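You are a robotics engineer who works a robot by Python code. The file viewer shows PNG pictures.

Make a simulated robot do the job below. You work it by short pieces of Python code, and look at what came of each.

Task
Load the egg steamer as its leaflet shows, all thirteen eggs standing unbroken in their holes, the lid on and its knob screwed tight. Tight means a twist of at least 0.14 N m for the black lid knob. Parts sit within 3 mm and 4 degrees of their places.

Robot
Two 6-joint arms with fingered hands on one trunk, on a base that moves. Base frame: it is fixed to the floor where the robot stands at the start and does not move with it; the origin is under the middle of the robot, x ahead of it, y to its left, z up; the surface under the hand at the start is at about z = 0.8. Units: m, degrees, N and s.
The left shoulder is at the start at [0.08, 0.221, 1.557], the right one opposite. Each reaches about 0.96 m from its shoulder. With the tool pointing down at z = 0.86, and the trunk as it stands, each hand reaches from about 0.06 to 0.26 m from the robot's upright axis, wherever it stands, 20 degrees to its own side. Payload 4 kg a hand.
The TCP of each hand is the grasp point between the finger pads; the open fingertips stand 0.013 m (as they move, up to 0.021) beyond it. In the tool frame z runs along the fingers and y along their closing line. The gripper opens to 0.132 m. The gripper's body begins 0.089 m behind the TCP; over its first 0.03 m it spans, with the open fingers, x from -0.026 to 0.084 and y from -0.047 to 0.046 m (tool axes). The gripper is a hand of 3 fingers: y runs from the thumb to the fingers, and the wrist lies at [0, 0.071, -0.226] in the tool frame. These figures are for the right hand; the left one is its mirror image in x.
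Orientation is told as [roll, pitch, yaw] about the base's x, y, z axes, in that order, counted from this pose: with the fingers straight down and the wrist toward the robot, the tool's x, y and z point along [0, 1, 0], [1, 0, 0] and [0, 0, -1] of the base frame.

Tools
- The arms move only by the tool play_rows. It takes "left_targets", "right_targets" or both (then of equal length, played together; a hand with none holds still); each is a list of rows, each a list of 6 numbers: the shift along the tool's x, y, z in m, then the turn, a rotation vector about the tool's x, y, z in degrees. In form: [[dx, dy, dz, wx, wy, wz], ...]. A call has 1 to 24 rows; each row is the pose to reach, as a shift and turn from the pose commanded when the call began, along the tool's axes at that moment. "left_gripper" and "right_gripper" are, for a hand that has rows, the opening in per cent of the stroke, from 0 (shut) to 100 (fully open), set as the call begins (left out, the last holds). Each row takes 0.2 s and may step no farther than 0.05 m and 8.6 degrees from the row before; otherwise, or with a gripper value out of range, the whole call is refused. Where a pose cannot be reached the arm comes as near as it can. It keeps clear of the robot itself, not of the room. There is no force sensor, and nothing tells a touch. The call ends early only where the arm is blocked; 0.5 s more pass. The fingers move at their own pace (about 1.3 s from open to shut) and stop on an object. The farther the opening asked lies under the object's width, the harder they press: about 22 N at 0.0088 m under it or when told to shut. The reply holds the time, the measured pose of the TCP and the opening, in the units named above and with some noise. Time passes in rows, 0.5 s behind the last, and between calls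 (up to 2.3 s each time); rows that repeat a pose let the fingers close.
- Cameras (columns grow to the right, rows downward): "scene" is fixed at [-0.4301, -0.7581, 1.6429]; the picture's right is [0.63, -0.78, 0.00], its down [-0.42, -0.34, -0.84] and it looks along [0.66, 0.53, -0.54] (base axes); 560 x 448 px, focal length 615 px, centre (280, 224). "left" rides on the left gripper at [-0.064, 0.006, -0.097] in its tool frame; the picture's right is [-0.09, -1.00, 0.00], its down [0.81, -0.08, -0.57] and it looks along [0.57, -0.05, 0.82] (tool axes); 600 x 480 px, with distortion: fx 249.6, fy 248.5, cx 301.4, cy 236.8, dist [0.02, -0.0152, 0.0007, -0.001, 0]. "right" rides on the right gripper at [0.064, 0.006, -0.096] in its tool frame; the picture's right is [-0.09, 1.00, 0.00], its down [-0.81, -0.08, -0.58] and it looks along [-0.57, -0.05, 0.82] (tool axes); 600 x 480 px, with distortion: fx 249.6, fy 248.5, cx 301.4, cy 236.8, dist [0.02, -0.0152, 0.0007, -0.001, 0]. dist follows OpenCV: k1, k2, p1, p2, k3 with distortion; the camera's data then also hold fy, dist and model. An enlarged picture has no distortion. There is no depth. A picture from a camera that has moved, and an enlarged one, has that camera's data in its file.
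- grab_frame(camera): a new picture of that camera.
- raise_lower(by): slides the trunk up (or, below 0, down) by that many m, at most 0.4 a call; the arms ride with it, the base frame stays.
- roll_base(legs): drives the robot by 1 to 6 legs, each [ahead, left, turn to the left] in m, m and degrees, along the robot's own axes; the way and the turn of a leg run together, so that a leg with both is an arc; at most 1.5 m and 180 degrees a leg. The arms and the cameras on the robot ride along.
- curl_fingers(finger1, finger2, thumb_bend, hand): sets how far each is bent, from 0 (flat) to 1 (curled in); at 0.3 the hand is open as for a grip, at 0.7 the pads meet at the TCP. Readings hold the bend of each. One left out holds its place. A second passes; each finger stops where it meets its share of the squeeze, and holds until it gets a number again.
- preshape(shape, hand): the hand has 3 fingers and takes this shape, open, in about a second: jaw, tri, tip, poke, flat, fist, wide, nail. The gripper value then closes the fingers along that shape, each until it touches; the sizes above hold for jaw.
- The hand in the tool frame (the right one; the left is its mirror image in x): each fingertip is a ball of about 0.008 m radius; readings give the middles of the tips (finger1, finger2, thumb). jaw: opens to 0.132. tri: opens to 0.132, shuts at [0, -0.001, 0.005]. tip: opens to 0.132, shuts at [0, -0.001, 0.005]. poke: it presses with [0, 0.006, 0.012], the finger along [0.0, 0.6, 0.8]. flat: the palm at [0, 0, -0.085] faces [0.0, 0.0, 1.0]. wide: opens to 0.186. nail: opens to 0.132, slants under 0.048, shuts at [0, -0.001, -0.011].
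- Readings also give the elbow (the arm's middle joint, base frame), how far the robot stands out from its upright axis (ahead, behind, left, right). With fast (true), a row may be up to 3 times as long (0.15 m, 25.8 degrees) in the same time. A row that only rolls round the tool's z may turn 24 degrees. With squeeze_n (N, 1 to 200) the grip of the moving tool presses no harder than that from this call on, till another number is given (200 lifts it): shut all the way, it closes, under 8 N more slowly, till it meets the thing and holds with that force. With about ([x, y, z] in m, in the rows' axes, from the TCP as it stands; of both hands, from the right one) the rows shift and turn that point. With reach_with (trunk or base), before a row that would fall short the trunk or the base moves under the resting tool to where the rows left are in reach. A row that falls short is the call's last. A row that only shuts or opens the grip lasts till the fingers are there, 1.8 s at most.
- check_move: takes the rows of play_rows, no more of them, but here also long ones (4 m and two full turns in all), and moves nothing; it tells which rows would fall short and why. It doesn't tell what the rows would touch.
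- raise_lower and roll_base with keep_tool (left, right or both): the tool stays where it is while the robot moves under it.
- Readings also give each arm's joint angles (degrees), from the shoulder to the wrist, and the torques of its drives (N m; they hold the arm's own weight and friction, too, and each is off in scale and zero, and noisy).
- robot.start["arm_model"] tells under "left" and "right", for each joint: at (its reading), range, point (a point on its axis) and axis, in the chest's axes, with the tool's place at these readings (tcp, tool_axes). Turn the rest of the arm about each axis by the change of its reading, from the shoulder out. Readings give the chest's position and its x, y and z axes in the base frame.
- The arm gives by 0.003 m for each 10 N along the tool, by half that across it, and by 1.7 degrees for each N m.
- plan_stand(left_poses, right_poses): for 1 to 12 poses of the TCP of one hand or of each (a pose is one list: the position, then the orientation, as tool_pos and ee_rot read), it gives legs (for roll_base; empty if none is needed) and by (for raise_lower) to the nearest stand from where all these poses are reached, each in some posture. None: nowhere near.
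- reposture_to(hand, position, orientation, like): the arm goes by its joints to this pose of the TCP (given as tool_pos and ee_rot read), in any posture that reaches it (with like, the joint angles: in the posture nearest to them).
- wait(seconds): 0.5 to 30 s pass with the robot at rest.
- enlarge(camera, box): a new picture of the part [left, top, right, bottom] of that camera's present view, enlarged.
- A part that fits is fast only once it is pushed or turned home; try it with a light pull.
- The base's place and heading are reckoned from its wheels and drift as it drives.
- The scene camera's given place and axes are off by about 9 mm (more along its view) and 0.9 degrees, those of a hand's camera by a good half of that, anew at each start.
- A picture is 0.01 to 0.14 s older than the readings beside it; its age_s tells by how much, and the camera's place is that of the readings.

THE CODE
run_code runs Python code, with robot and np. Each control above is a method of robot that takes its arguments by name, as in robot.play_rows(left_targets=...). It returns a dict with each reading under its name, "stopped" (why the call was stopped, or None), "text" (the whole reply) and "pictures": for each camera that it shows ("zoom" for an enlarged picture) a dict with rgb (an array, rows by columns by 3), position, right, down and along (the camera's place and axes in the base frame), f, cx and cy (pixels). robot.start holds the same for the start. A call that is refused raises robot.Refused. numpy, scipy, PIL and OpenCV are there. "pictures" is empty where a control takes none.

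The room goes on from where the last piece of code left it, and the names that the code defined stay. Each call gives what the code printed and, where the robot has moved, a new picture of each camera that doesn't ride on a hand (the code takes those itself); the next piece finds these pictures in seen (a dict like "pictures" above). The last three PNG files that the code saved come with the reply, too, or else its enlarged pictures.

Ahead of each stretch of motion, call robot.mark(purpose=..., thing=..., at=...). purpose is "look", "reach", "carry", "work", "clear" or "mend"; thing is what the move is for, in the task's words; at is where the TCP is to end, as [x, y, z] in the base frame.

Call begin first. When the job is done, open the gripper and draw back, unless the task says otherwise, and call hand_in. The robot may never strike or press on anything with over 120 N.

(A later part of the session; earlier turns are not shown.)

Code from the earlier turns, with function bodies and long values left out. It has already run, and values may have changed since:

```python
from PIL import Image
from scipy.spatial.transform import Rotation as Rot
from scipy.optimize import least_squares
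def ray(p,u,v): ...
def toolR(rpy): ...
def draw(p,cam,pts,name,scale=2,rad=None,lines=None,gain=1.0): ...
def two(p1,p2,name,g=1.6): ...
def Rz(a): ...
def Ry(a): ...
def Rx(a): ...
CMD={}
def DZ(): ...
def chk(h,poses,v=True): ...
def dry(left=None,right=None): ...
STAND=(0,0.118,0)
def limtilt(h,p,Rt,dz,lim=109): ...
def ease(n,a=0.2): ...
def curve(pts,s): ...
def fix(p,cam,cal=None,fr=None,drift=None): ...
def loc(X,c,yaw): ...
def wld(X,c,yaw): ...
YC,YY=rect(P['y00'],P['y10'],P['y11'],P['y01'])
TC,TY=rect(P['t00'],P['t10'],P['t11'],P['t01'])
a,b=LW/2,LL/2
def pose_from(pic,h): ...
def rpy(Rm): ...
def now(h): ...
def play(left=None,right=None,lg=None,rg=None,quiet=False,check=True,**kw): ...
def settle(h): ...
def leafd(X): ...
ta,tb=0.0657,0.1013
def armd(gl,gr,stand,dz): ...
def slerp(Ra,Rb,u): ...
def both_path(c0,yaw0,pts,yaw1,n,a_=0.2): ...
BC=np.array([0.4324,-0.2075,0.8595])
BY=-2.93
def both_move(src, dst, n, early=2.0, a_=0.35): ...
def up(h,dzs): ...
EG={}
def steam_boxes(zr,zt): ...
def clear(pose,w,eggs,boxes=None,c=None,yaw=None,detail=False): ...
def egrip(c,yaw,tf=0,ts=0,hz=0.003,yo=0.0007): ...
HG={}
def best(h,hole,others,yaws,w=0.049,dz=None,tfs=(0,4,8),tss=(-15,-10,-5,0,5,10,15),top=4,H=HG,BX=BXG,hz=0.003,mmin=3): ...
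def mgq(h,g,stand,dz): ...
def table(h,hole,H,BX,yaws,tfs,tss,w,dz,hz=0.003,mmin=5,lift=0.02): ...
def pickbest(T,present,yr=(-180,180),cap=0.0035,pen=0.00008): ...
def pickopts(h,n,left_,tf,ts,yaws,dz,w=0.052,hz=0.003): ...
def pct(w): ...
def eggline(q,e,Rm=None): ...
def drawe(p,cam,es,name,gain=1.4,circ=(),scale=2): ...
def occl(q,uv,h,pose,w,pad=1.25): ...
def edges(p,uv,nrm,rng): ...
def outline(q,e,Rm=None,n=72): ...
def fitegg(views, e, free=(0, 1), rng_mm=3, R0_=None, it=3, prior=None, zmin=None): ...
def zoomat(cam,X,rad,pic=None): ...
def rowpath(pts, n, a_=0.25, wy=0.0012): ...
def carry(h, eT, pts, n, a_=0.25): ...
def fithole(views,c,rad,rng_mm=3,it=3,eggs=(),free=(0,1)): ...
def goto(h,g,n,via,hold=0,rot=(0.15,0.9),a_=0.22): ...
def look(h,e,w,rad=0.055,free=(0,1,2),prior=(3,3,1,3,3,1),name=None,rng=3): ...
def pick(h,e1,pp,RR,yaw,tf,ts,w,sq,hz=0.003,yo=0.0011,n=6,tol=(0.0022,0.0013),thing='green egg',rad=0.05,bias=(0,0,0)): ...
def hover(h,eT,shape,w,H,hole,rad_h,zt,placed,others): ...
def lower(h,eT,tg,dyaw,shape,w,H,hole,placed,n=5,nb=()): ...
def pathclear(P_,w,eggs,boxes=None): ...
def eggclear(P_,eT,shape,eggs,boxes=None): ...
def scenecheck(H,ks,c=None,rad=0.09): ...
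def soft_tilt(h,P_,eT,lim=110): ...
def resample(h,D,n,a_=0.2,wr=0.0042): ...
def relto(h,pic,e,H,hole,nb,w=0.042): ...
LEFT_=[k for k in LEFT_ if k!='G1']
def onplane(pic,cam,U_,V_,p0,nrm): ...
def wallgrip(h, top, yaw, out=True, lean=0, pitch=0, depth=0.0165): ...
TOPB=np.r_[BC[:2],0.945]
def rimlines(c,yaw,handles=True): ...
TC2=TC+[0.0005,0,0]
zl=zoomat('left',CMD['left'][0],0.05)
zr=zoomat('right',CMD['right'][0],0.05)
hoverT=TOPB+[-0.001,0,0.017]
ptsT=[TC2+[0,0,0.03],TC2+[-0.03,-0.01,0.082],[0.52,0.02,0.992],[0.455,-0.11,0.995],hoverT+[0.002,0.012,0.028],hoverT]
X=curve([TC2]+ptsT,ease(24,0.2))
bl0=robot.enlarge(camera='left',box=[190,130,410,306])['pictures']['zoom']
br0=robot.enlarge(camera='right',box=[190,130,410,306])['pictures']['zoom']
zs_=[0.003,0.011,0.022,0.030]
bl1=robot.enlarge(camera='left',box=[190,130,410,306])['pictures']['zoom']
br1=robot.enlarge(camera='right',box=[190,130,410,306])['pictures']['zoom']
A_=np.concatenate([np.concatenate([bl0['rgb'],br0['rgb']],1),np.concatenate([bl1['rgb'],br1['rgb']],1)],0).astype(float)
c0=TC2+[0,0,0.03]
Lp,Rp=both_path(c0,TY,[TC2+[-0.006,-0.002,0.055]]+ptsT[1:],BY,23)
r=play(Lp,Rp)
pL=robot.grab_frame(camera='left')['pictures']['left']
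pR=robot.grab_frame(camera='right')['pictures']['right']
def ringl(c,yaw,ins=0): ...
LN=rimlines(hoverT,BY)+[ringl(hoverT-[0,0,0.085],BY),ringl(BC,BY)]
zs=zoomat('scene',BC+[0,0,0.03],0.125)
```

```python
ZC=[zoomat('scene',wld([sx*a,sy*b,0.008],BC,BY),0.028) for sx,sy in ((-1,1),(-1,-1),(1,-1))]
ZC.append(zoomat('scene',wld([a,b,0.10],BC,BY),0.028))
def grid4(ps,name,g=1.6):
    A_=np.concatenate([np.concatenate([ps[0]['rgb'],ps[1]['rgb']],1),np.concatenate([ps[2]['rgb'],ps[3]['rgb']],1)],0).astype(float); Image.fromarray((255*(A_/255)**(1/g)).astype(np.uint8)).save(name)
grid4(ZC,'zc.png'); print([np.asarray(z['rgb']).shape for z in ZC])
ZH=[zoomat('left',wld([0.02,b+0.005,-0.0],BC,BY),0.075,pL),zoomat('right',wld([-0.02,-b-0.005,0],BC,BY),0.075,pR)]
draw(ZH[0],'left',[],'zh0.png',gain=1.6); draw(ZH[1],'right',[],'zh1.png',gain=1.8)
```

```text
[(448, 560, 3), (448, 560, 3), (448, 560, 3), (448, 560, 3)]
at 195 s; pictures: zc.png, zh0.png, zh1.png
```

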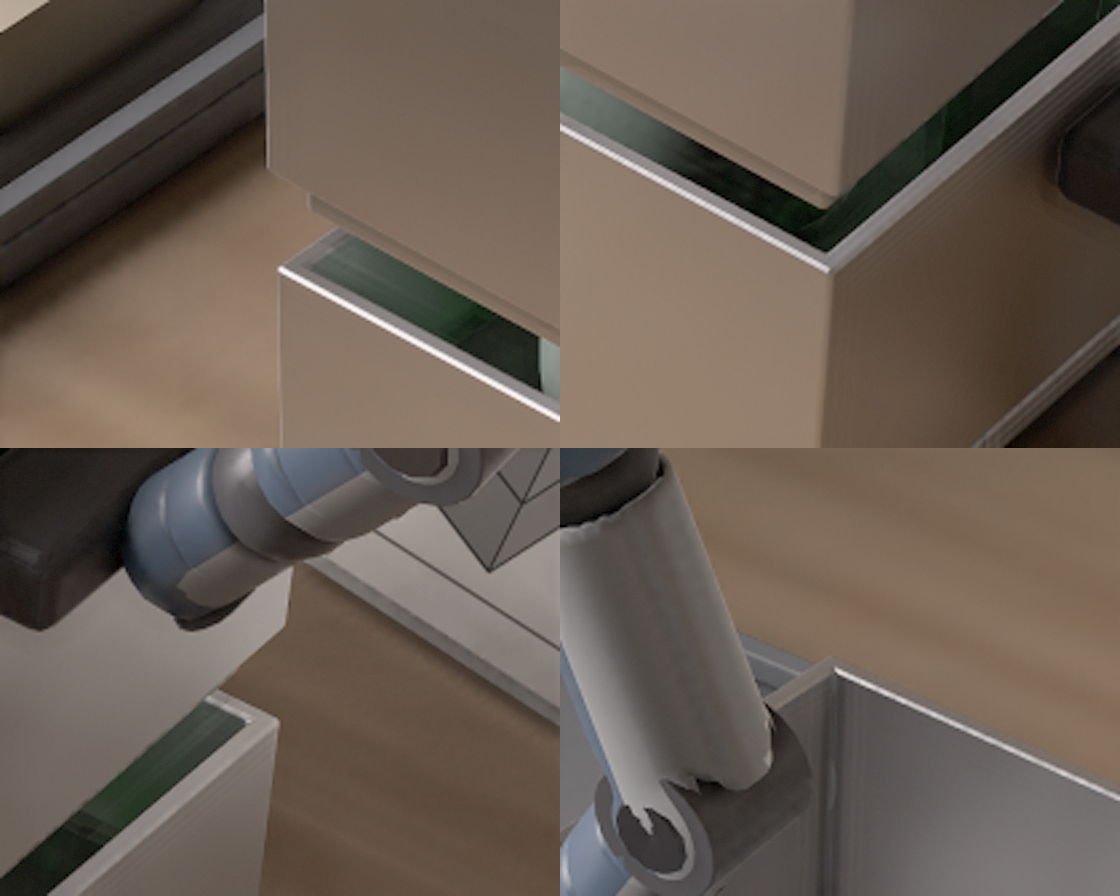

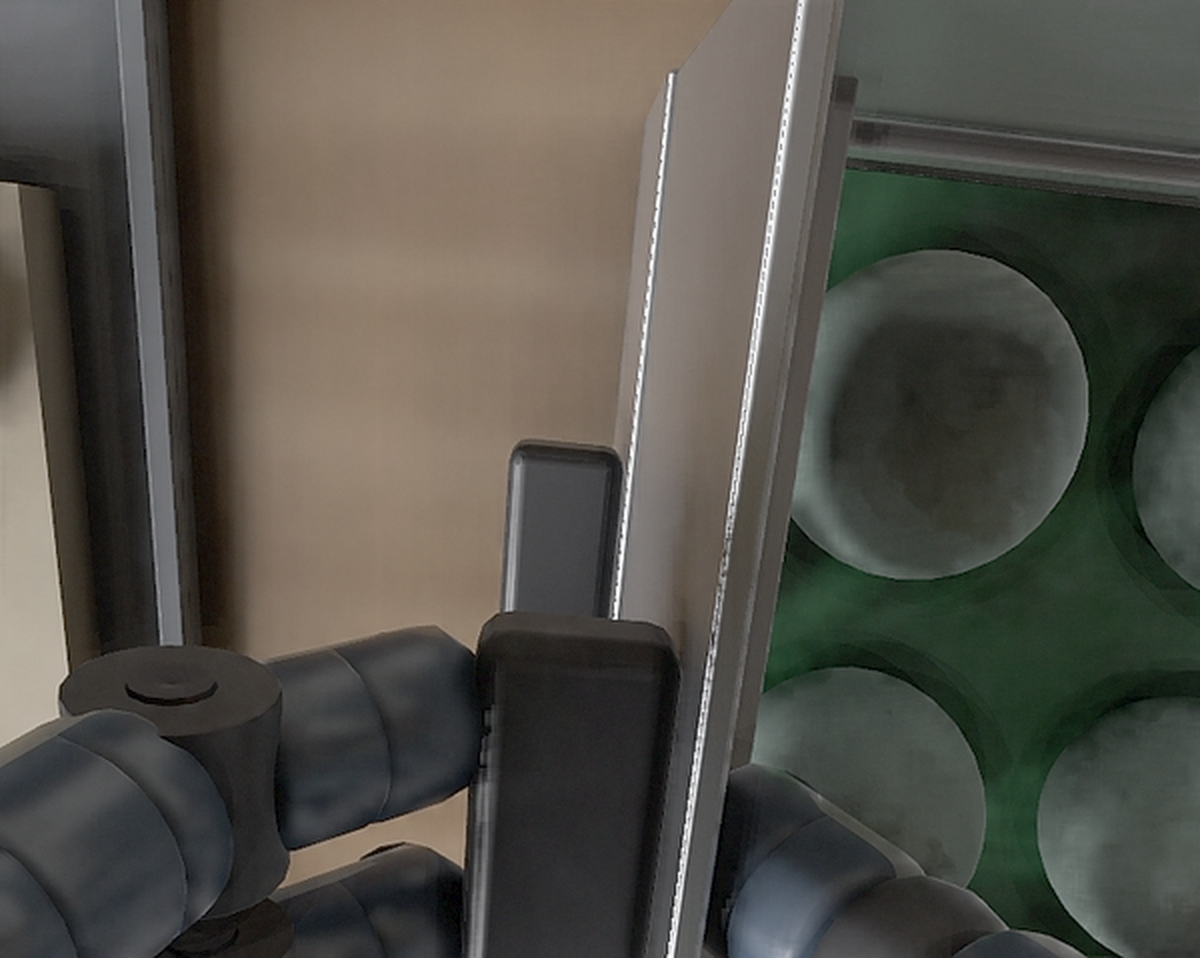

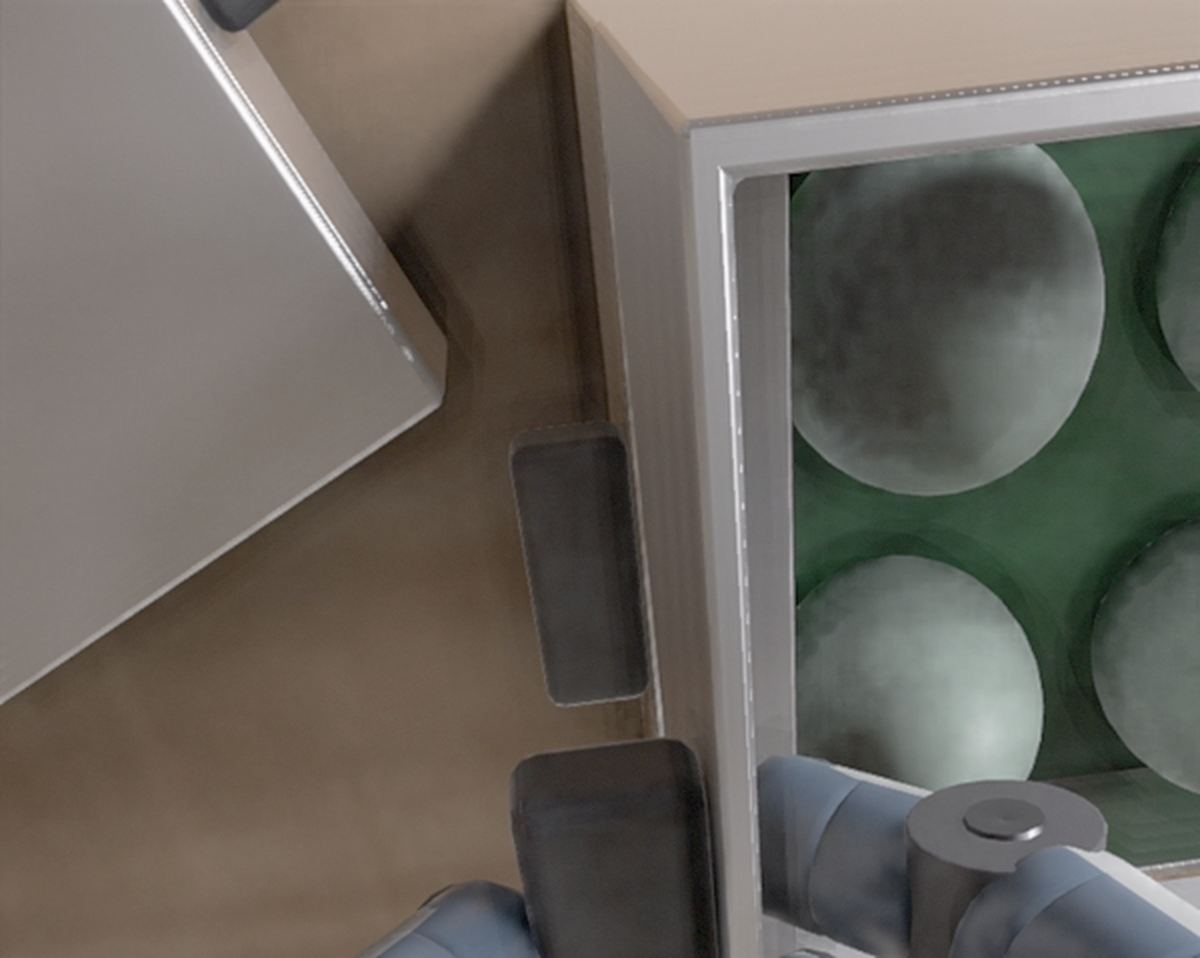

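```python
def fit2(obs,x0s,sig=0.0008,fixb=True):
    # obs: (body,pic,cam,U,V,local); bodies 0 (free) and 1 (level); each hand camera may sit a little off
    def unpack(x): return [(x[0:3],Rot.from_euler('xyz',x[3:6],degrees=True).as_matrix()),(x[6:9],Rz(x[9]))],{'left':x[10:13],'right':x[13:16],'scene':np.zeros(3)}
    def rs(x):
        B,off=unpack(x); r_=[]
        for k,p,c,U_,V_,X in obs:
            o,d=ray(fix(p,c),U_/2,V_/2); r_+=list(np.cross(B[k][0]+B[k][1]@np.array(X)-o-off[c],d)*1000)
        return np.r_[r_,x[10:16]/sig*0.4,(x[8]-x0s[8])*2000]
    s_=least_squares(rs,np.r_[x0s,np.zeros(6)],x_scale=[.001]*3+[.3]*3+[.001]*3+[.3]+[.001]*6,loss='soft_l1',f_scale=0.6)
    print('res',np.round(np.linalg.norm(s_.fun[:3*len(obs)].reshape(-1,3),axis=1),1)); x=s_.x
    print('held',np.round(x[:6],4),'fixed',np.round(x[6:10],4),'cams',np.round(x[10:]*1000,1)); return x
H_=-0.085
obs=[(1,ZC[0],'scene',556,536,[-a,b,0]),(1,ZC[1],'scene',542,542,[-a,-b,0]),(1,ZC[2],'scene',558,546,[a,-b,0]),
(0,ZC[0],'scene',534,336,[-a,b,H_]),(0,ZC[1],'scene',566,396,[-a,-b,H_]),(0,ZC[2],'scene',572,360,[a,-b,H_]),(0,ZC[3],'scene',546,418,[a,b,0]),
(0,zs,'scene',98,208,[-a,b,0]),(0,zs,'scene',737,530,[-a,-b,0]),
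(1,ZH[0],'left',667,71,[a,b,0]),(0,pL,'left',686,72,[a,b,0]),(0,pL,'left',601,694,[-a,b,0]),(0,ZH[0],'left',679,70,[a,b,H_]),
(0,ZH[1],'right',688,124,[-a,-b,0]),(0,ZH[1],'right',596,25,[-a,-b,H_]),
(1,ZH[0],'left',510,450,[0.0215,b+0.018,-0.0105]),(0,ZH[0],'left',477,645,[0.0215,b+0.018,-0.0105]),
(1,ZH[1],'right',548,706,[0.0215,-b-0.018,-0.0105]),(0,pR,'right',562,539,[0.0215,-b-0.018,-0.0105])]
x=fit2(obs,np.r_[hoverT,0,0,BY,BC,BY])
Rt_=Rot.from_euler('xyz',x[3:6],degrees=True).as_matrix()
for sx,sy in ((1,1),(1,-1),(-1,-1),(-1,1)): print(sx,sy,np.round((loc(x[:3]+Rt_@[sx*a,sy*b,H_],x[6:9],x[9])-[sx*a,sy*b,0])*1000,1))
for k in HG:
    print(k,end=' '); e_=(HG[k][0]+[-0.001,0,0],)+HG[k][1:]
    fitegg([(pL,'left',('left',pose_from(pL,'left'),0.018))],e_,free=(0,1,2,3,4),prior=[3,3,1,6,6,1],rng_mm=2); print('   ',end=''); fitegg([(pR,'right',('right',pose_from(pR,'right'),0.018))],e_,free=(0,1,2,3,4),prior=[3,3,1,6,6,1],rng_mm=2)
```

```text
res [0.8 0.2 0.7 1.1 1.4 0.8 0.1 0.7 0.2 0.5 0.3 0.7 0.2 0.4 0.  0.5 0.5 0.5 0.4]
held [ 0.4287 -0.209   0.9612  1.0364 -1.1845 -2.8755] fixed [ 0.4324 -0.2073  0.8595 -2.8775] cams [-0.5 -0.8  1.   0.3  0.2  0. ]
1 1 [-1.9 -0.3 20.1]
1 -1 [-1.8 -0.2 16.2]
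-1 -1 [-1.8 -0.2 13.3]
-1 1 [-1.9 -0.3 17.1]
n- fit [1.22 1.49 1.43 0.39 1.12 0.  ] n 77 inl 64 med 0.15
   fit [-0.97  0.65  3.43  1.41 -0.38  0.  ] n 68 inl 52 med 0.14
n0 fit [ 0.54  0.3  -0.69  3.92 -4.69  0.  ] n 61 inl 49 med 0.22
   fit [-1.15  0.84  1.12 -2.9   1.49  0.  ] n 78 inl 55 med 0.19
n+ fit [ 0.45  0.21  0.01  2.79 -0.71  0.  ] n 42 inl 35 med 0.06
   fit [-2.55 -2.32  3.42 -6.79  7.39  0.  ] n 74 inl 44 med 0.31
f- fit [ 0.68  1.7   1.64 -0.39 -1.1   0.  ] n 78 inl 56 med 0.18
   fit [-0.32  1.77  0.12 -2.8   1.06  0.  ] n 44 inl 39 med 0.09
f0 fit [0.58 0.71 0.15 3.5  0.39 0.  ] n 78 inl 69 med 0.21
   fit [-2.09 -0.14  3.7   1.23  0.64  0.  ] n 78 inl 62 med 0.16
f+ fit [ 0.45  0.41  1.32 -1.47  2.33  0.  ] n 78 inl 63 med 0.16
   fit [-2.23 -0.78  3.62  2.91  0.96  0.  ] n 76 inl 46 med 0.30
at 195 s; pictures: none, as the robot has not moved
```

```python
BC=x[6:9].copy(); BY=x[9]; TOPB=np.r_[BC[:2],0.9445]
src=(x[:3]+Rt_@[0,0,-0.085],Rt_); dst=(BC+[-0.0003,0,0.0095],Rz(BY))
Lp,Rp=both_move(src,dst,4,early=1.3)
r=play(Lp,Rp)
def jointpics(zc=0.005):
    ZC=[zoomat('scene',wld([sx*a,sy*b,zc],BC,BY),0.028) for sx,sy in ((-1,1),(-1,-1),(1,-1))]; ZC.append(zoomat('scene',wld([-a,-b,zc+0.085],BC,BY),0.028)); return ZC
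ZC=jointpics(); grid4(ZC,'zc.png')
pL=robot.grab_frame(camera='left')['pictures']['left']; pR=robot.grab_frame(camera='right')['pictures']['right']
ZH=[zoomat('left',wld([0.035,b+0.005,0.01],BC,BY),0.075,pL),zoomat('right',wld([-0.035,-b-0.005,0.01],BC,BY),0.075,pR)]
draw(ZH[0],'left',[],'zh0.png',gain=1.6); draw(ZH[1],'right',[],'zh1.png',gain=1.8)
```

```text
left [ 0.4388 -0.0918  0.943 ] [-7.2, 0.6, 87.2] w 0.0179 err mm [-2.2  0.8  2.3] deg [ 0.4 -0.2  0.1] q [-46.9, 17.3, 0.0, 67.5, 29.9, -54.0, 120.2]
right [ 0.426  -0.3205  0.9443] [-6.6, -5.1, 87.6] w 0.0171 err mm [-0.8  0.  -1.8] deg [ 0.5  0.3 -0.2] q [27.1, -3.2, 0.0, 94.6, -30.5, -72.4, -107.6]
t 196.5 chest [0.0037, 0.116, 1.5815]
at 196 s; pictures: scene, zc.png, zh0.png, zh1.png
```

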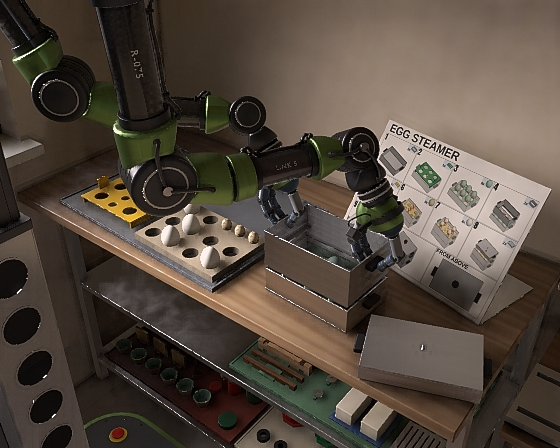

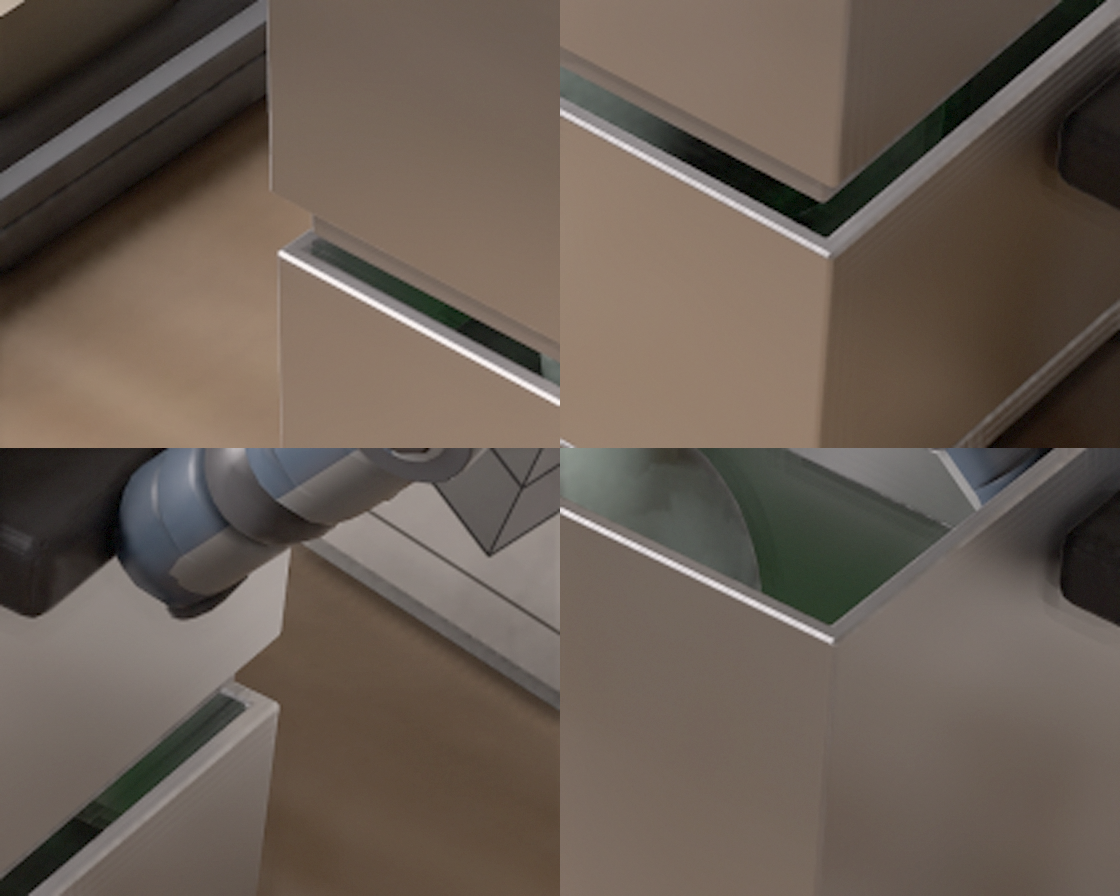

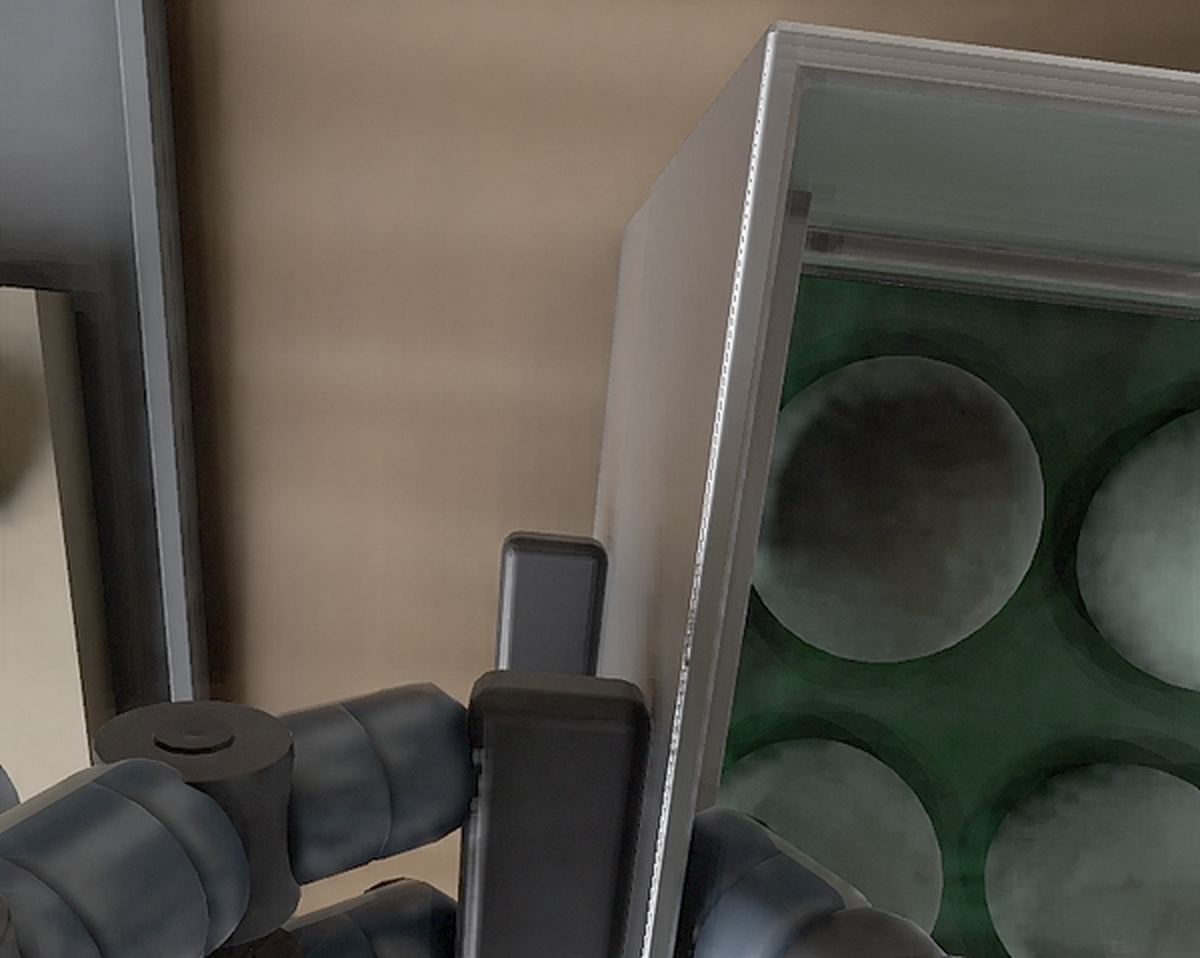

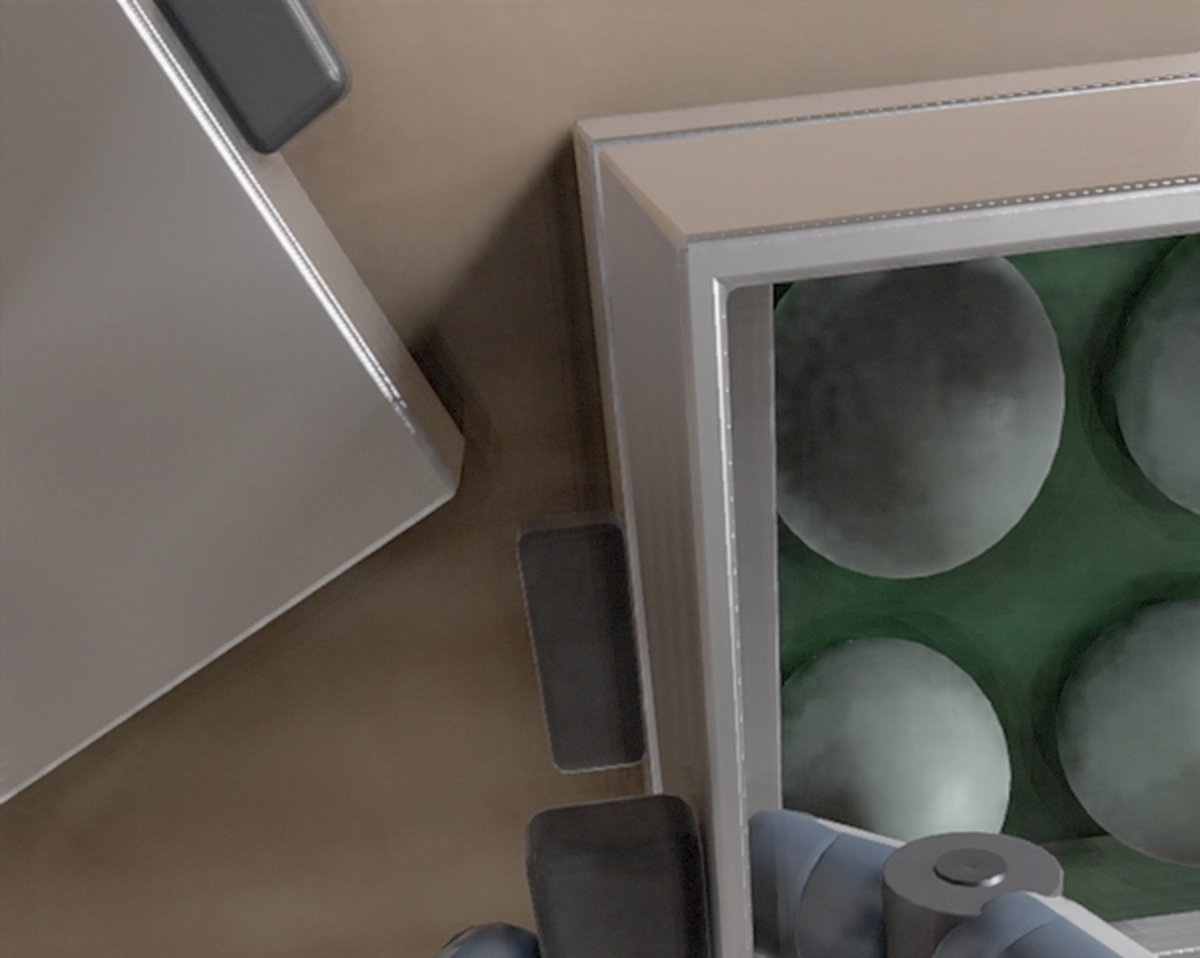

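```python
obs=[(1,ZC[0],'scene',556,504,[-a,b,0]),(1,ZC[1],'scene',542,512,[-a,-b,0]),(1,ZC[2],'scene',558,518,[a,-b,0]),
(0,ZC[0],'scene',540,382,[-a,b,H_]),(0,ZC[1],'scene',556,380,[-a,-b,H_]),(0,ZC[2],'scene',564,372,[a,-b,H_]),(0,ZC[3],'scene',546,388,[-a,-b,0]),
(1,ZH[0],'left',650,197,[a,b,0]),(0,ZH[0],'left',772,22,[a,b,0]),(0,ZH[0],'left',653,186,[a,b,H_]),
(0,ZH[1],'right',686,240,[-a,-b,0]),(0,ZH[1],'right',600,152,[-a,-b,H_]),(1,ZH[1],'right',592,142,[-a,-b,0]),
(1,ZH[0],'left',502,541,[0.0215,b+0.018,-0.0105]),(0,ZH[0],'left',470,703,[0.0215,b+0.018,-0.0105]),
(1,ZH[1],'right',553,772,[0.0215,-b-0.018,-0.0105])]
x=fit2(obs,np.r_[TOPB+[0,0,0.01],0,0,BY,BC,BY])
Rt_=Rot.from_euler('xyz',x[3:6],degrees=True).as_matrix()
for sx,sy in ((1,1),(1,-1),(-1,-1),(-1,1)): print(sx,sy,np.round((loc(x[:3]+Rt_@[sx*a,sy*b,H_],x[6:9],x[9])-[sx*a,sy*b,0])*1000,1))
```

```text
res [0.8 0.2 0.5 1.1 0.7 0.4 0.2 0.4 0.5 0.1 0.3 0.2 0.2 0.2 0.3 0.6]
held [ 0.4319 -0.2066  0.9552 -0.1658 -0.1634 -2.8984] fixed [ 0.432  -0.2077  0.8596 -2.9988] cams [-0.7 -1.2  0.1  0.5  0.7 -0.7]
1 1 [-0.   0.9 10.4]
1 -1 [ 0.3  0.9 11. ]
-1 -1 [ 0.3  0.7 10.6]
-1 1 [-0.   0.7 10. ]
at 196 s; pictures: none, as the robot has not moved
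```

```python
src=(x[:3]+Rt_@[0,0,-0.085],np.eye(3)); dst=(src[0]+[-0.0002,-0.0006,-0.0118],np.eye(3))
Lp,Rp=both_move(src,dst,5,early=3)
r=play(Lp,Rp)
ZC=jointpics(0.0); grid4(ZC,'zc.png')
```

```text
left [ 0.4387 -0.0937  0.9331] [-7.1, 0.8, 87.0] w 0.0178 err mm [-2.1 -0.5  4.2] deg [ 0.2 -0.1 -0.1] q [-46.9, 18.0, 0.0, 64.9, 30.6, -52.3, 119.0]
right [ 0.4251 -0.3208  0.9343] [-6.7, -5.1, 87.7] w 0.017 err mm [-1.5  0.3 -0. ] deg [ 0.5  0.2 -0.1] q [27.2, -3.0, 0.0, 92.6, -30.8, -70.7, -106.7]
t 197.6 chest [0.0033, 0.1161, 1.5816]
at 198 s; pictures: scene, zc.png
```

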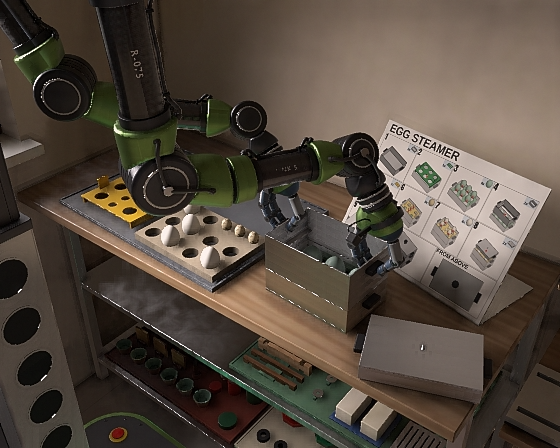

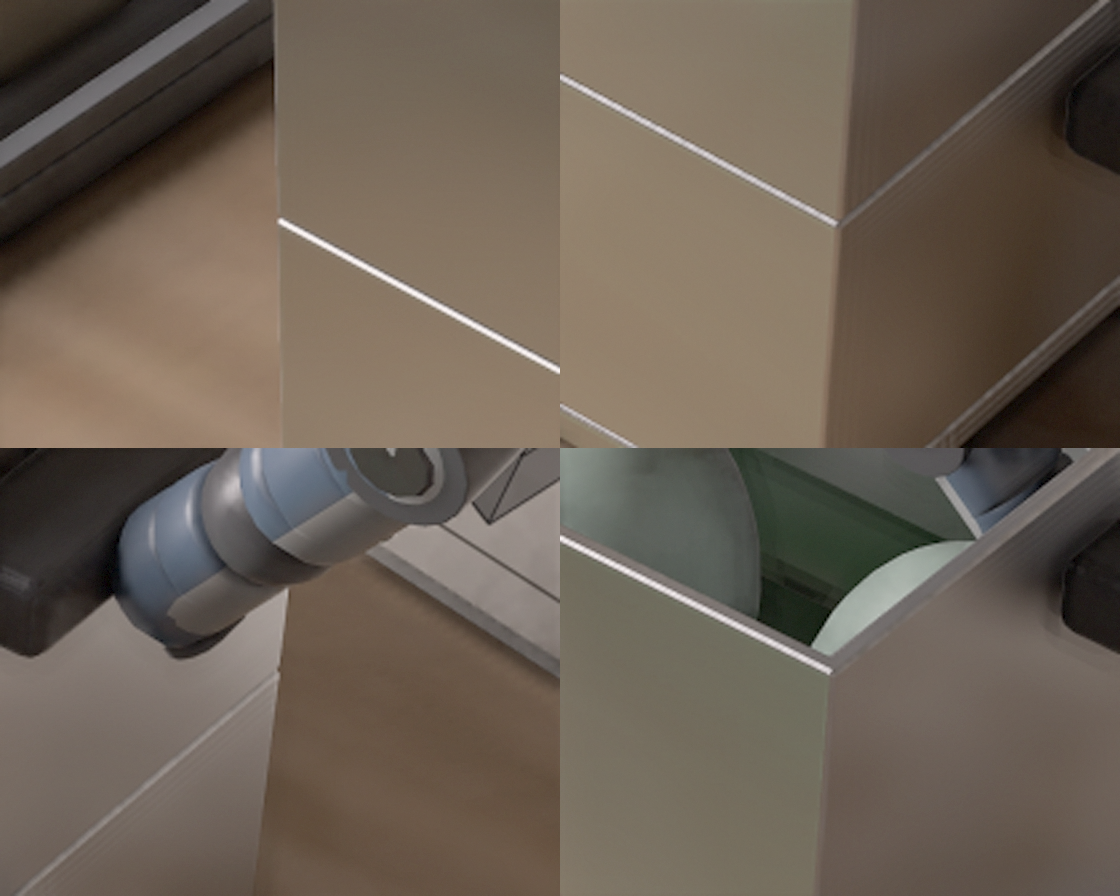

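```python
BC=np.r_[x[6:8],0.8595]; BY=x[9]; ZR=0.9445; ZY=ZR-0.0295
def tabg(h,top,yaw,out=True,lean=12,pitch=0,depth=0.008):
    s=1 if h=='left' else -1
    Rt=Rz(yaw)@Ry(-pitch)@Rx(s*lean)@toolR([0,0,90*s*(1 if out else -1)])
    c=wld([0,s*0.0885,0.032-depth],np.array(top,float),yaw)
    return c-Rt@np.array([0,-0.0005,0.0045]),Rt
BXW={k:v for k,v in steam_boxes(ZR,ZY).items() if k[:3] in ('end','sid')}
for out in (True,False):
    for lean in (-6,0,6,12,18):
        s=''
        for w in (0.001,0.010):
            for z in np.arange(0.03,-0.002,-0.0005):
                if clear(tabg('right',np.r_[BC[:2],ZY+z],BY,out,lean,8),w,{},BXW,BC,BY)<0.0003: break
            s+=' w%.0f drop %.1f'%(w*1000,z*1000+0.5)
        print('out' if out else 'in ',lean,s)
for dz in (-0.07,-0.04,-0.01,0.025):
  for out,ll,lr in ((True,12,12),(False,12,-6),(False,6,0),(False,0,0),(False,0,6)):
        s=''
        for top,yw in ((YC,YY),(YC+[0,-0.2,0.15],YY),(np.r_[BC[:2],ZR+0.035],BY),(np.r_[BC[:2],ZY+0.008],BY)):
            gl=tabg('left',top,yw,True,ll,8); gr=tabg('right',top,yw,out,lr,8)
            s+=' | '+mgq('left',gl,STAND,dz)+mgq('right',gr,STAND,dz)+' %.2f'%armd(gl,gr,STAND,dz)
        print(dz,'out' if out else 'in ',ll,lr,s)
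```

```text
out -6  w1 drop 14.0 w10 drop 17.5
out 0  w1 drop 13.0 w10 drop 16.0
out 6  w1 drop 12.0 w10 drop 14.5
out 12  w1 drop 11.0 w10 drop 13.0
out 18  w1 drop 10.0 w10 drop 11.5
in  -6  w1 drop 12.5 w10 drop 15.5
in  0  w1 drop 11.5 w10 drop 14.0
in  6  w1 drop 10.5 w10 drop 12.5
in  12  w1 drop 9.5 w10 drop 11.0
in  18  w1 drop 8.0 w10 drop 9.5
-0.07 out 12 12  |   14/  -6  31/  18 0.18 |    8/  -9  20/  -1 0.21 |   32/  28  -7/   3 0.19 |   34/  26   1/   0 0.18
-0.07 in  12 -6  |   14/  -6   7/  28 0.13 |    8/  -9 -15/   5 0.15 |   32/  28  19/  -1 0.14 |   34/  26  27/  -4 0.14
-0.07 in  6 0  |    9/  -4   6/  34 0.13 |    7/  -9 -18/   7 0.15 |   34/  25  20/  -3 0.15 |   37/  23  28/  -5 0.15
-0.07 in  0 0  |    5/  -2   6/  34 0.14 |    7/  -9 -18/   7 0.18 |   37/  22  20/  -3 0.17 |   40/  20  28/  -5 0.17
-0.07 in  0 6  |    5/  -2   9/  44 0.12 |    7/  -9 -20/   9 0.15 |   37/  22  22/  -4 0.15 |   40/  20  29/  -6 0.15
-0.04 out 12 12  |   18/  -6  32/  19 0.18 |   13/ -11  25/  -2 0.21 |   33/  27  -3/   1 0.19 |   35/  26   5/  -1 0.18
-0.04 in  12 -6  |   18/  -6  13/  31 0.13 |   13/ -11 -11/   3 0.15 |   33/  27  23/  -3 0.14 |   35/  26  32/  -5 0.14
-0.04 in  6 0  |   13/  -4  14/  39 0.13 |   12/ -11 -14/   6 0.15 |   36/  24  25/  -4 0.15 |   39/  23  32/  -6 0.14
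-0.04 in  0 0  |    9/  -1  14/  39 0.14 |   11/ -11 -14/   6 0.18 |   39/  21  25/  -4 0.17 |   42/  20  32/  -6 0.17
-0.04 in  0 6  |    9/  -1   .      -1.00 |   11/ -11 -17/   8 0.15 |   39/  21  26/  -6 0.15 |   42/  20  33/  -7 0.15
-0.01 out 12 12  |   23/  -5  34/  21 0.18 |   18/ -12  29/  -3 0.21 |   34/  26   1/   0 0.18 |   37/  27  10/  -1 0.18
-0.01 in  12 -6  |   23/  -5  22/  35 0.13 |   18/ -12  -7/   2 0.15 |   34/  26  28/  -4 0.14 |   37/  27  36/  -5 0.14
-0.01 in  6 0  |   18/  -3   .      -1.00 |   16/ -12 -11/   5 0.15 |   37/  23  29/  -5 0.15 |   40/  23  36/  -6 0.14
-0.01 in  0 0  |   13/  -0   .      -1.00 |   15/ -12 -11/   5 0.18 |   41/  20  29/  -5 0.17 |   45/  20  36/  -6 0.17
-0.01 in  0 6  |   13/  -0   .      -1.00 |   15/ -12 -14/   7 0.15 |   41/  20  29/  -7 0.15 |   45/  20  36/  -7 0.15
0.025 out 12 12  |   28/  -4  36/  25 0.18 |   23/ -13  35/  -4 0.21 |   36/  26   6/  -1 0.18 |   38/  28  15/  -1 0.18
0.025 in  12 -6  |   28/  -4   .      -1.00 |   23/ -13  -3/   2 0.15 |   36/  26  33/  -5 0.14 |   38/  28  41/  -5 0.14
0.025 in  6 0  |   23/  -1   .      -1.00 |   21/ -13  -6/   4 0.15 |   39/  23  34/  -6 0.14 |   43/  24  41/  -6 0.14
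0.025 in  0 0  |   19/   2   .      -1.00 |   19/ -13  -6/   4 0.18 |   43/  20  34/  -6 0.17 |   48/  21  41/  -6 0.17
0.025 in  0 6  |   19/   2   .      -1.00 |   19/ -13 -10/   7 0.15 |   43/  20  34/  -7 0.15 |   48/  21  40/  -7 0.15
at 198 s; pictures: none, as the robot has not moved
```

```python
gl=tabg('left',YC,YY,True,12,8); gr=tabg('right',YC,YY,True,12,8)
def swing(h,g,via,dyaw,N=120,rot=(0.1,0.95),lim=109):
    p0,R0_=CMD[h]; s=np.linspace(0,1,N+1)[1:]; X=curve([p0]+list(via)+[g[0]],s); R1=Rz(-dyaw)@g[1]; out=[]
    for x_,u in zip(X,s):
        w=np.clip((u-rot[0])/(rot[1]-rot[0]),0,1); w=0.5*w+0.5*w*w*(3-2*w); Rm=Rz(dyaw*w)@slerp(R0_,R1,w); out.append((x_,limtilt(h,x_,Rm,DZ(),lim)))
    return out
sav=dict(CMD); rise=[0,0.004,0.016,0.034,0.052]
UL=up('left',rise); UR=up('right',rise); CMD['left']=UL[-1]; CMD['right']=UR[-1]
DR=swing('right',(gr[0]+[0,0,0.04],gr[1]),[UR[-1][0]+[0.004,0.04,0.018],[0.455,-0.04,1.0],[0.43,0.2,0.955],gr[0]+[0.002,-0.018,0.062]],-179,rot=(0.0,0.95))
DL=swing('left',(gl[0]+[0,0,0.04],gl[1]),[UL[-1][0]+[0.002,0.05,0.015],[0.44,0.25,0.99],gl[0]+[0.002,-0.02,0.066]],1.3,rot=(0,1))
def resample2(h,D,us,wr=0.003):
    D=[CMD[h]]+list(D); ds=[np.hypot(np.linalg.norm(q[0]-p[0]),wr*np.degrees(Rot.from_matrix(q[1]@p[1].T).magnitude())) for p,q in zip(D[:-1],D[1:])]
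    al=np.r_[0,np.cumsum(np.array(ds)+1e-9)]; al/=al[-1]; out=[]
    for u in us:
        i=max(min(np.searchsorted(al,u),len(D)-1),1); t=np.clip((u-al[i-1])/(al[i]-al[i-1]),0,1); out.append((D[i-1][0]*(1-t)+D[i][0]*t,slerp(D[i-1][1],D[i][1],t)))
    return out
v_=np.r_[0.45,0.7,0.9,np.ones(11),0.9,0.72,0.52,0.32,0.12]; us=np.cumsum(v_)/v_.sum()
PR=UR+resample2('right',DR,us); PLf=UL+resample2('left',DL,us); CMD.update(sav)
chk('right',PR); chk('left',PLf); print([round(float(armd(l,r_,STAND,DZ())),2) for l,r_ in zip(PLf,PR)],[round(float(np.linalg.norm(l[0]-r_[0])),2) for l,r_ in zip(PLf,PR)])
envW={k:EG[k] for k in LEFT_}
print(pathclear(PR,0.032,envW,BXW)); print([np.round(rpy(R__)).tolist() for _,R__ in PR]); print([round(float((p+R__@[0.084,0,-0.089])[2]),3) for p,R__ in PR]); dry(PLf,PR)
```

```text
right n 24 step [ 0.046 16.055] margins [45, 44, 42, 40, 37, 31, 23, 13, 6, 6, 6, 6, 6, 6, 6, 6, 15, 27, 39, 48, 39, 33, 33, 33]
left n 24 step [0.039 1.053] margins [53, 53, 51, 49, 48, 48, 49, 47, 44, 41, 38, 35, 32, 29, 26, 24, 21, 20, 19, 19, 19, 20, 21, 22]
[0.23, 0.23, 0.23, 0.23, 0.23, 0.23, 0.22, 0.22, 0.22, 0.22, 0.24, 0.26, 0.28, 0.29, 0.3, 0.29, 0.29, 0.28, 0.26, 0.23, 0.21, 0.19, 0.18, 0.18] [0.23, 0.23, 0.23, 0.23, 0.23, 0.22, 0.22, 0.21, 0.2, 0.2, 0.2, 0.21, 0.21, 0.22, 0.22, 0.22, 0.22, 0.22, 0.21, 0.2, 0.19, 0.18, 0.18, 0.18]
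[7, 7, 7, 16, 32, 40, 49, 50, 50, 49, 36, 41, 50, 50, 50, 50, 50, 50, 50, 50, 50, 50, 50, 50]
[[-7.0, -5.0, 88.0], [-7.0, -5.0, 88.0], [-7.0, -5.0, 88.0], [-7.0, -5.0, 88.0], [-7.0, -5.0, 88.0], [-7.0, -5.0, 84.0], [-6.0, -5.0, 77.0], [-5.0, -5.0, 67.0], [-8.0, -7.0, 57.0], [-13.0, -15.0, 50.0], [-13.0, -23.0, 38.0], [-7.0, -30.0, 22.0], [3.0, -31.0, 3.0], [10.0, -26.0, -14.0], [11.0, -18.0, -27.0], [5.0, -11.0, -35.0], [4.0, -10.0, -48.0], [5.0, -11.0, -61.0], [6.0, -11.0, -73.0], [7.0, -11.0, -83.0], [8.0, -12.0, -90.0], [8.0, -12.0, -93.0], [8.0, -12.0, -93.0], [8.0, -12.0, -93.0]]
[1.012, 1.016, 1.028, 1.046, 1.064, 1.077, 1.084, 1.085, 1.08, 1.068, 1.064, 1.069, 1.079, 1.089, 1.09, 1.079, 1.069, 1.06, 1.05, 1.041, 1.03, 1.017, 1.003, 0.997]
every row is in reach
left fingertips at the last pose, as now bent (base frame): [[0.421, 0.508, 0.9], [0.397, 0.51, 0.896], [0.408, 0.477, 0.893]]
right fingertips at the last pose, as now bent (base frame): [[0.416, 0.302, 0.901], [0.392, 0.302, 0.897], [0.406, 0.333, 0.894]]
at 198 s; pictures: scene
```

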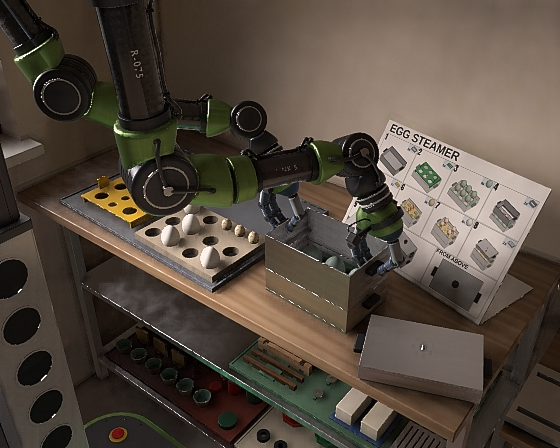

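```python
sav=dict(CMD); CMD['left']=UL[-1]; v_=np.r_[0.55,0.85,np.ones(11),0.85,0.62,0.38,0.14]; usl=np.r_[np.cumsum(v_)/v_.sum(),1,1]; PLf=UL+resample2('left',DL,usl); CMD.update(sav)
chk('left',PLf); print([round(float(armd(l,r_,STAND,DZ())),2) for l,r_ in zip(PLf,PR)])
robot.mark(purpose='reach',thing='yellow tray',at=list(gr[0]))
r=play(PLf,PR,lg=pct(0.031),rg=pct(0.031),fast=True)
pL=settle('left'); pR=settle('right')
def tabl(c,yaw):
    L_=[[wld([sx*ta,sy*tb,0],c,yaw) for sx,sy in ((1,1),(1,-1),(-1,-1),(-1,1),(1,1))]]
    for s in (1,-1): L_.append([wld(v,c,yaw) for v in ([0.0155,s*0.087,0],[0.0155,s*0.087,0.032],[-0.0155,s*0.087,0.032],[-0.0155,s*0.087,0])])
    return L_
draw(pL,'left',[],'pL.png',gain=1.4,lines=tabl(YC,YY)); draw(pR,'right',[],'pR.png',gain=1.4,lines=tabl(YC,YY))
ZC=jointpics(0.0); ZC[3]=zoomat('scene',BC+[0,0,0.06],0.13); grid4(ZC,'zc.png')
```

```text
left n 24 step [0.043 1.143] margins [53, 53, 51, 49, 48, 48, 48, 45, 42, 39, 35, 32, 29, 26, 23, 21, 19, 19, 19, 20, 21, 22, 22, 22]
[0.23, 0.23, 0.23, 0.23, 0.23, 0.23, 0.24, 0.24, 0.24, 0.25, 0.26, 0.29, 0.31, 0.33, 0.34, 0.34, 0.33, 0.32, 0.29, 0.25, 0.22, 0.19, 0.18, 0.18]
left [0.4094 0.4943 0.9004] [-8.1, -11.6, 89.8] w 0.0292 err mm [1.7 2.4 1.6] deg [-0.3  0.1 -0.2] q [31.0, -4.7, 0.0, 89.2, 27.7, -94.0, 54.7]
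right [0.4043 0.3149 0.9007] [7.8, -11.3, -93.6] w 0.0306 err mm [ 1.8 -1.   1.9] deg [ 0.6  0.3 -0.3] q [-53.7, 19.5, 0.0, 58.9, 12.7, -51.1, 138.2]
t 204.7 chest [0.003, 0.1202, 1.5822]
at 205 s; pictures: scene, pL.png, pR.png, zc.png
```

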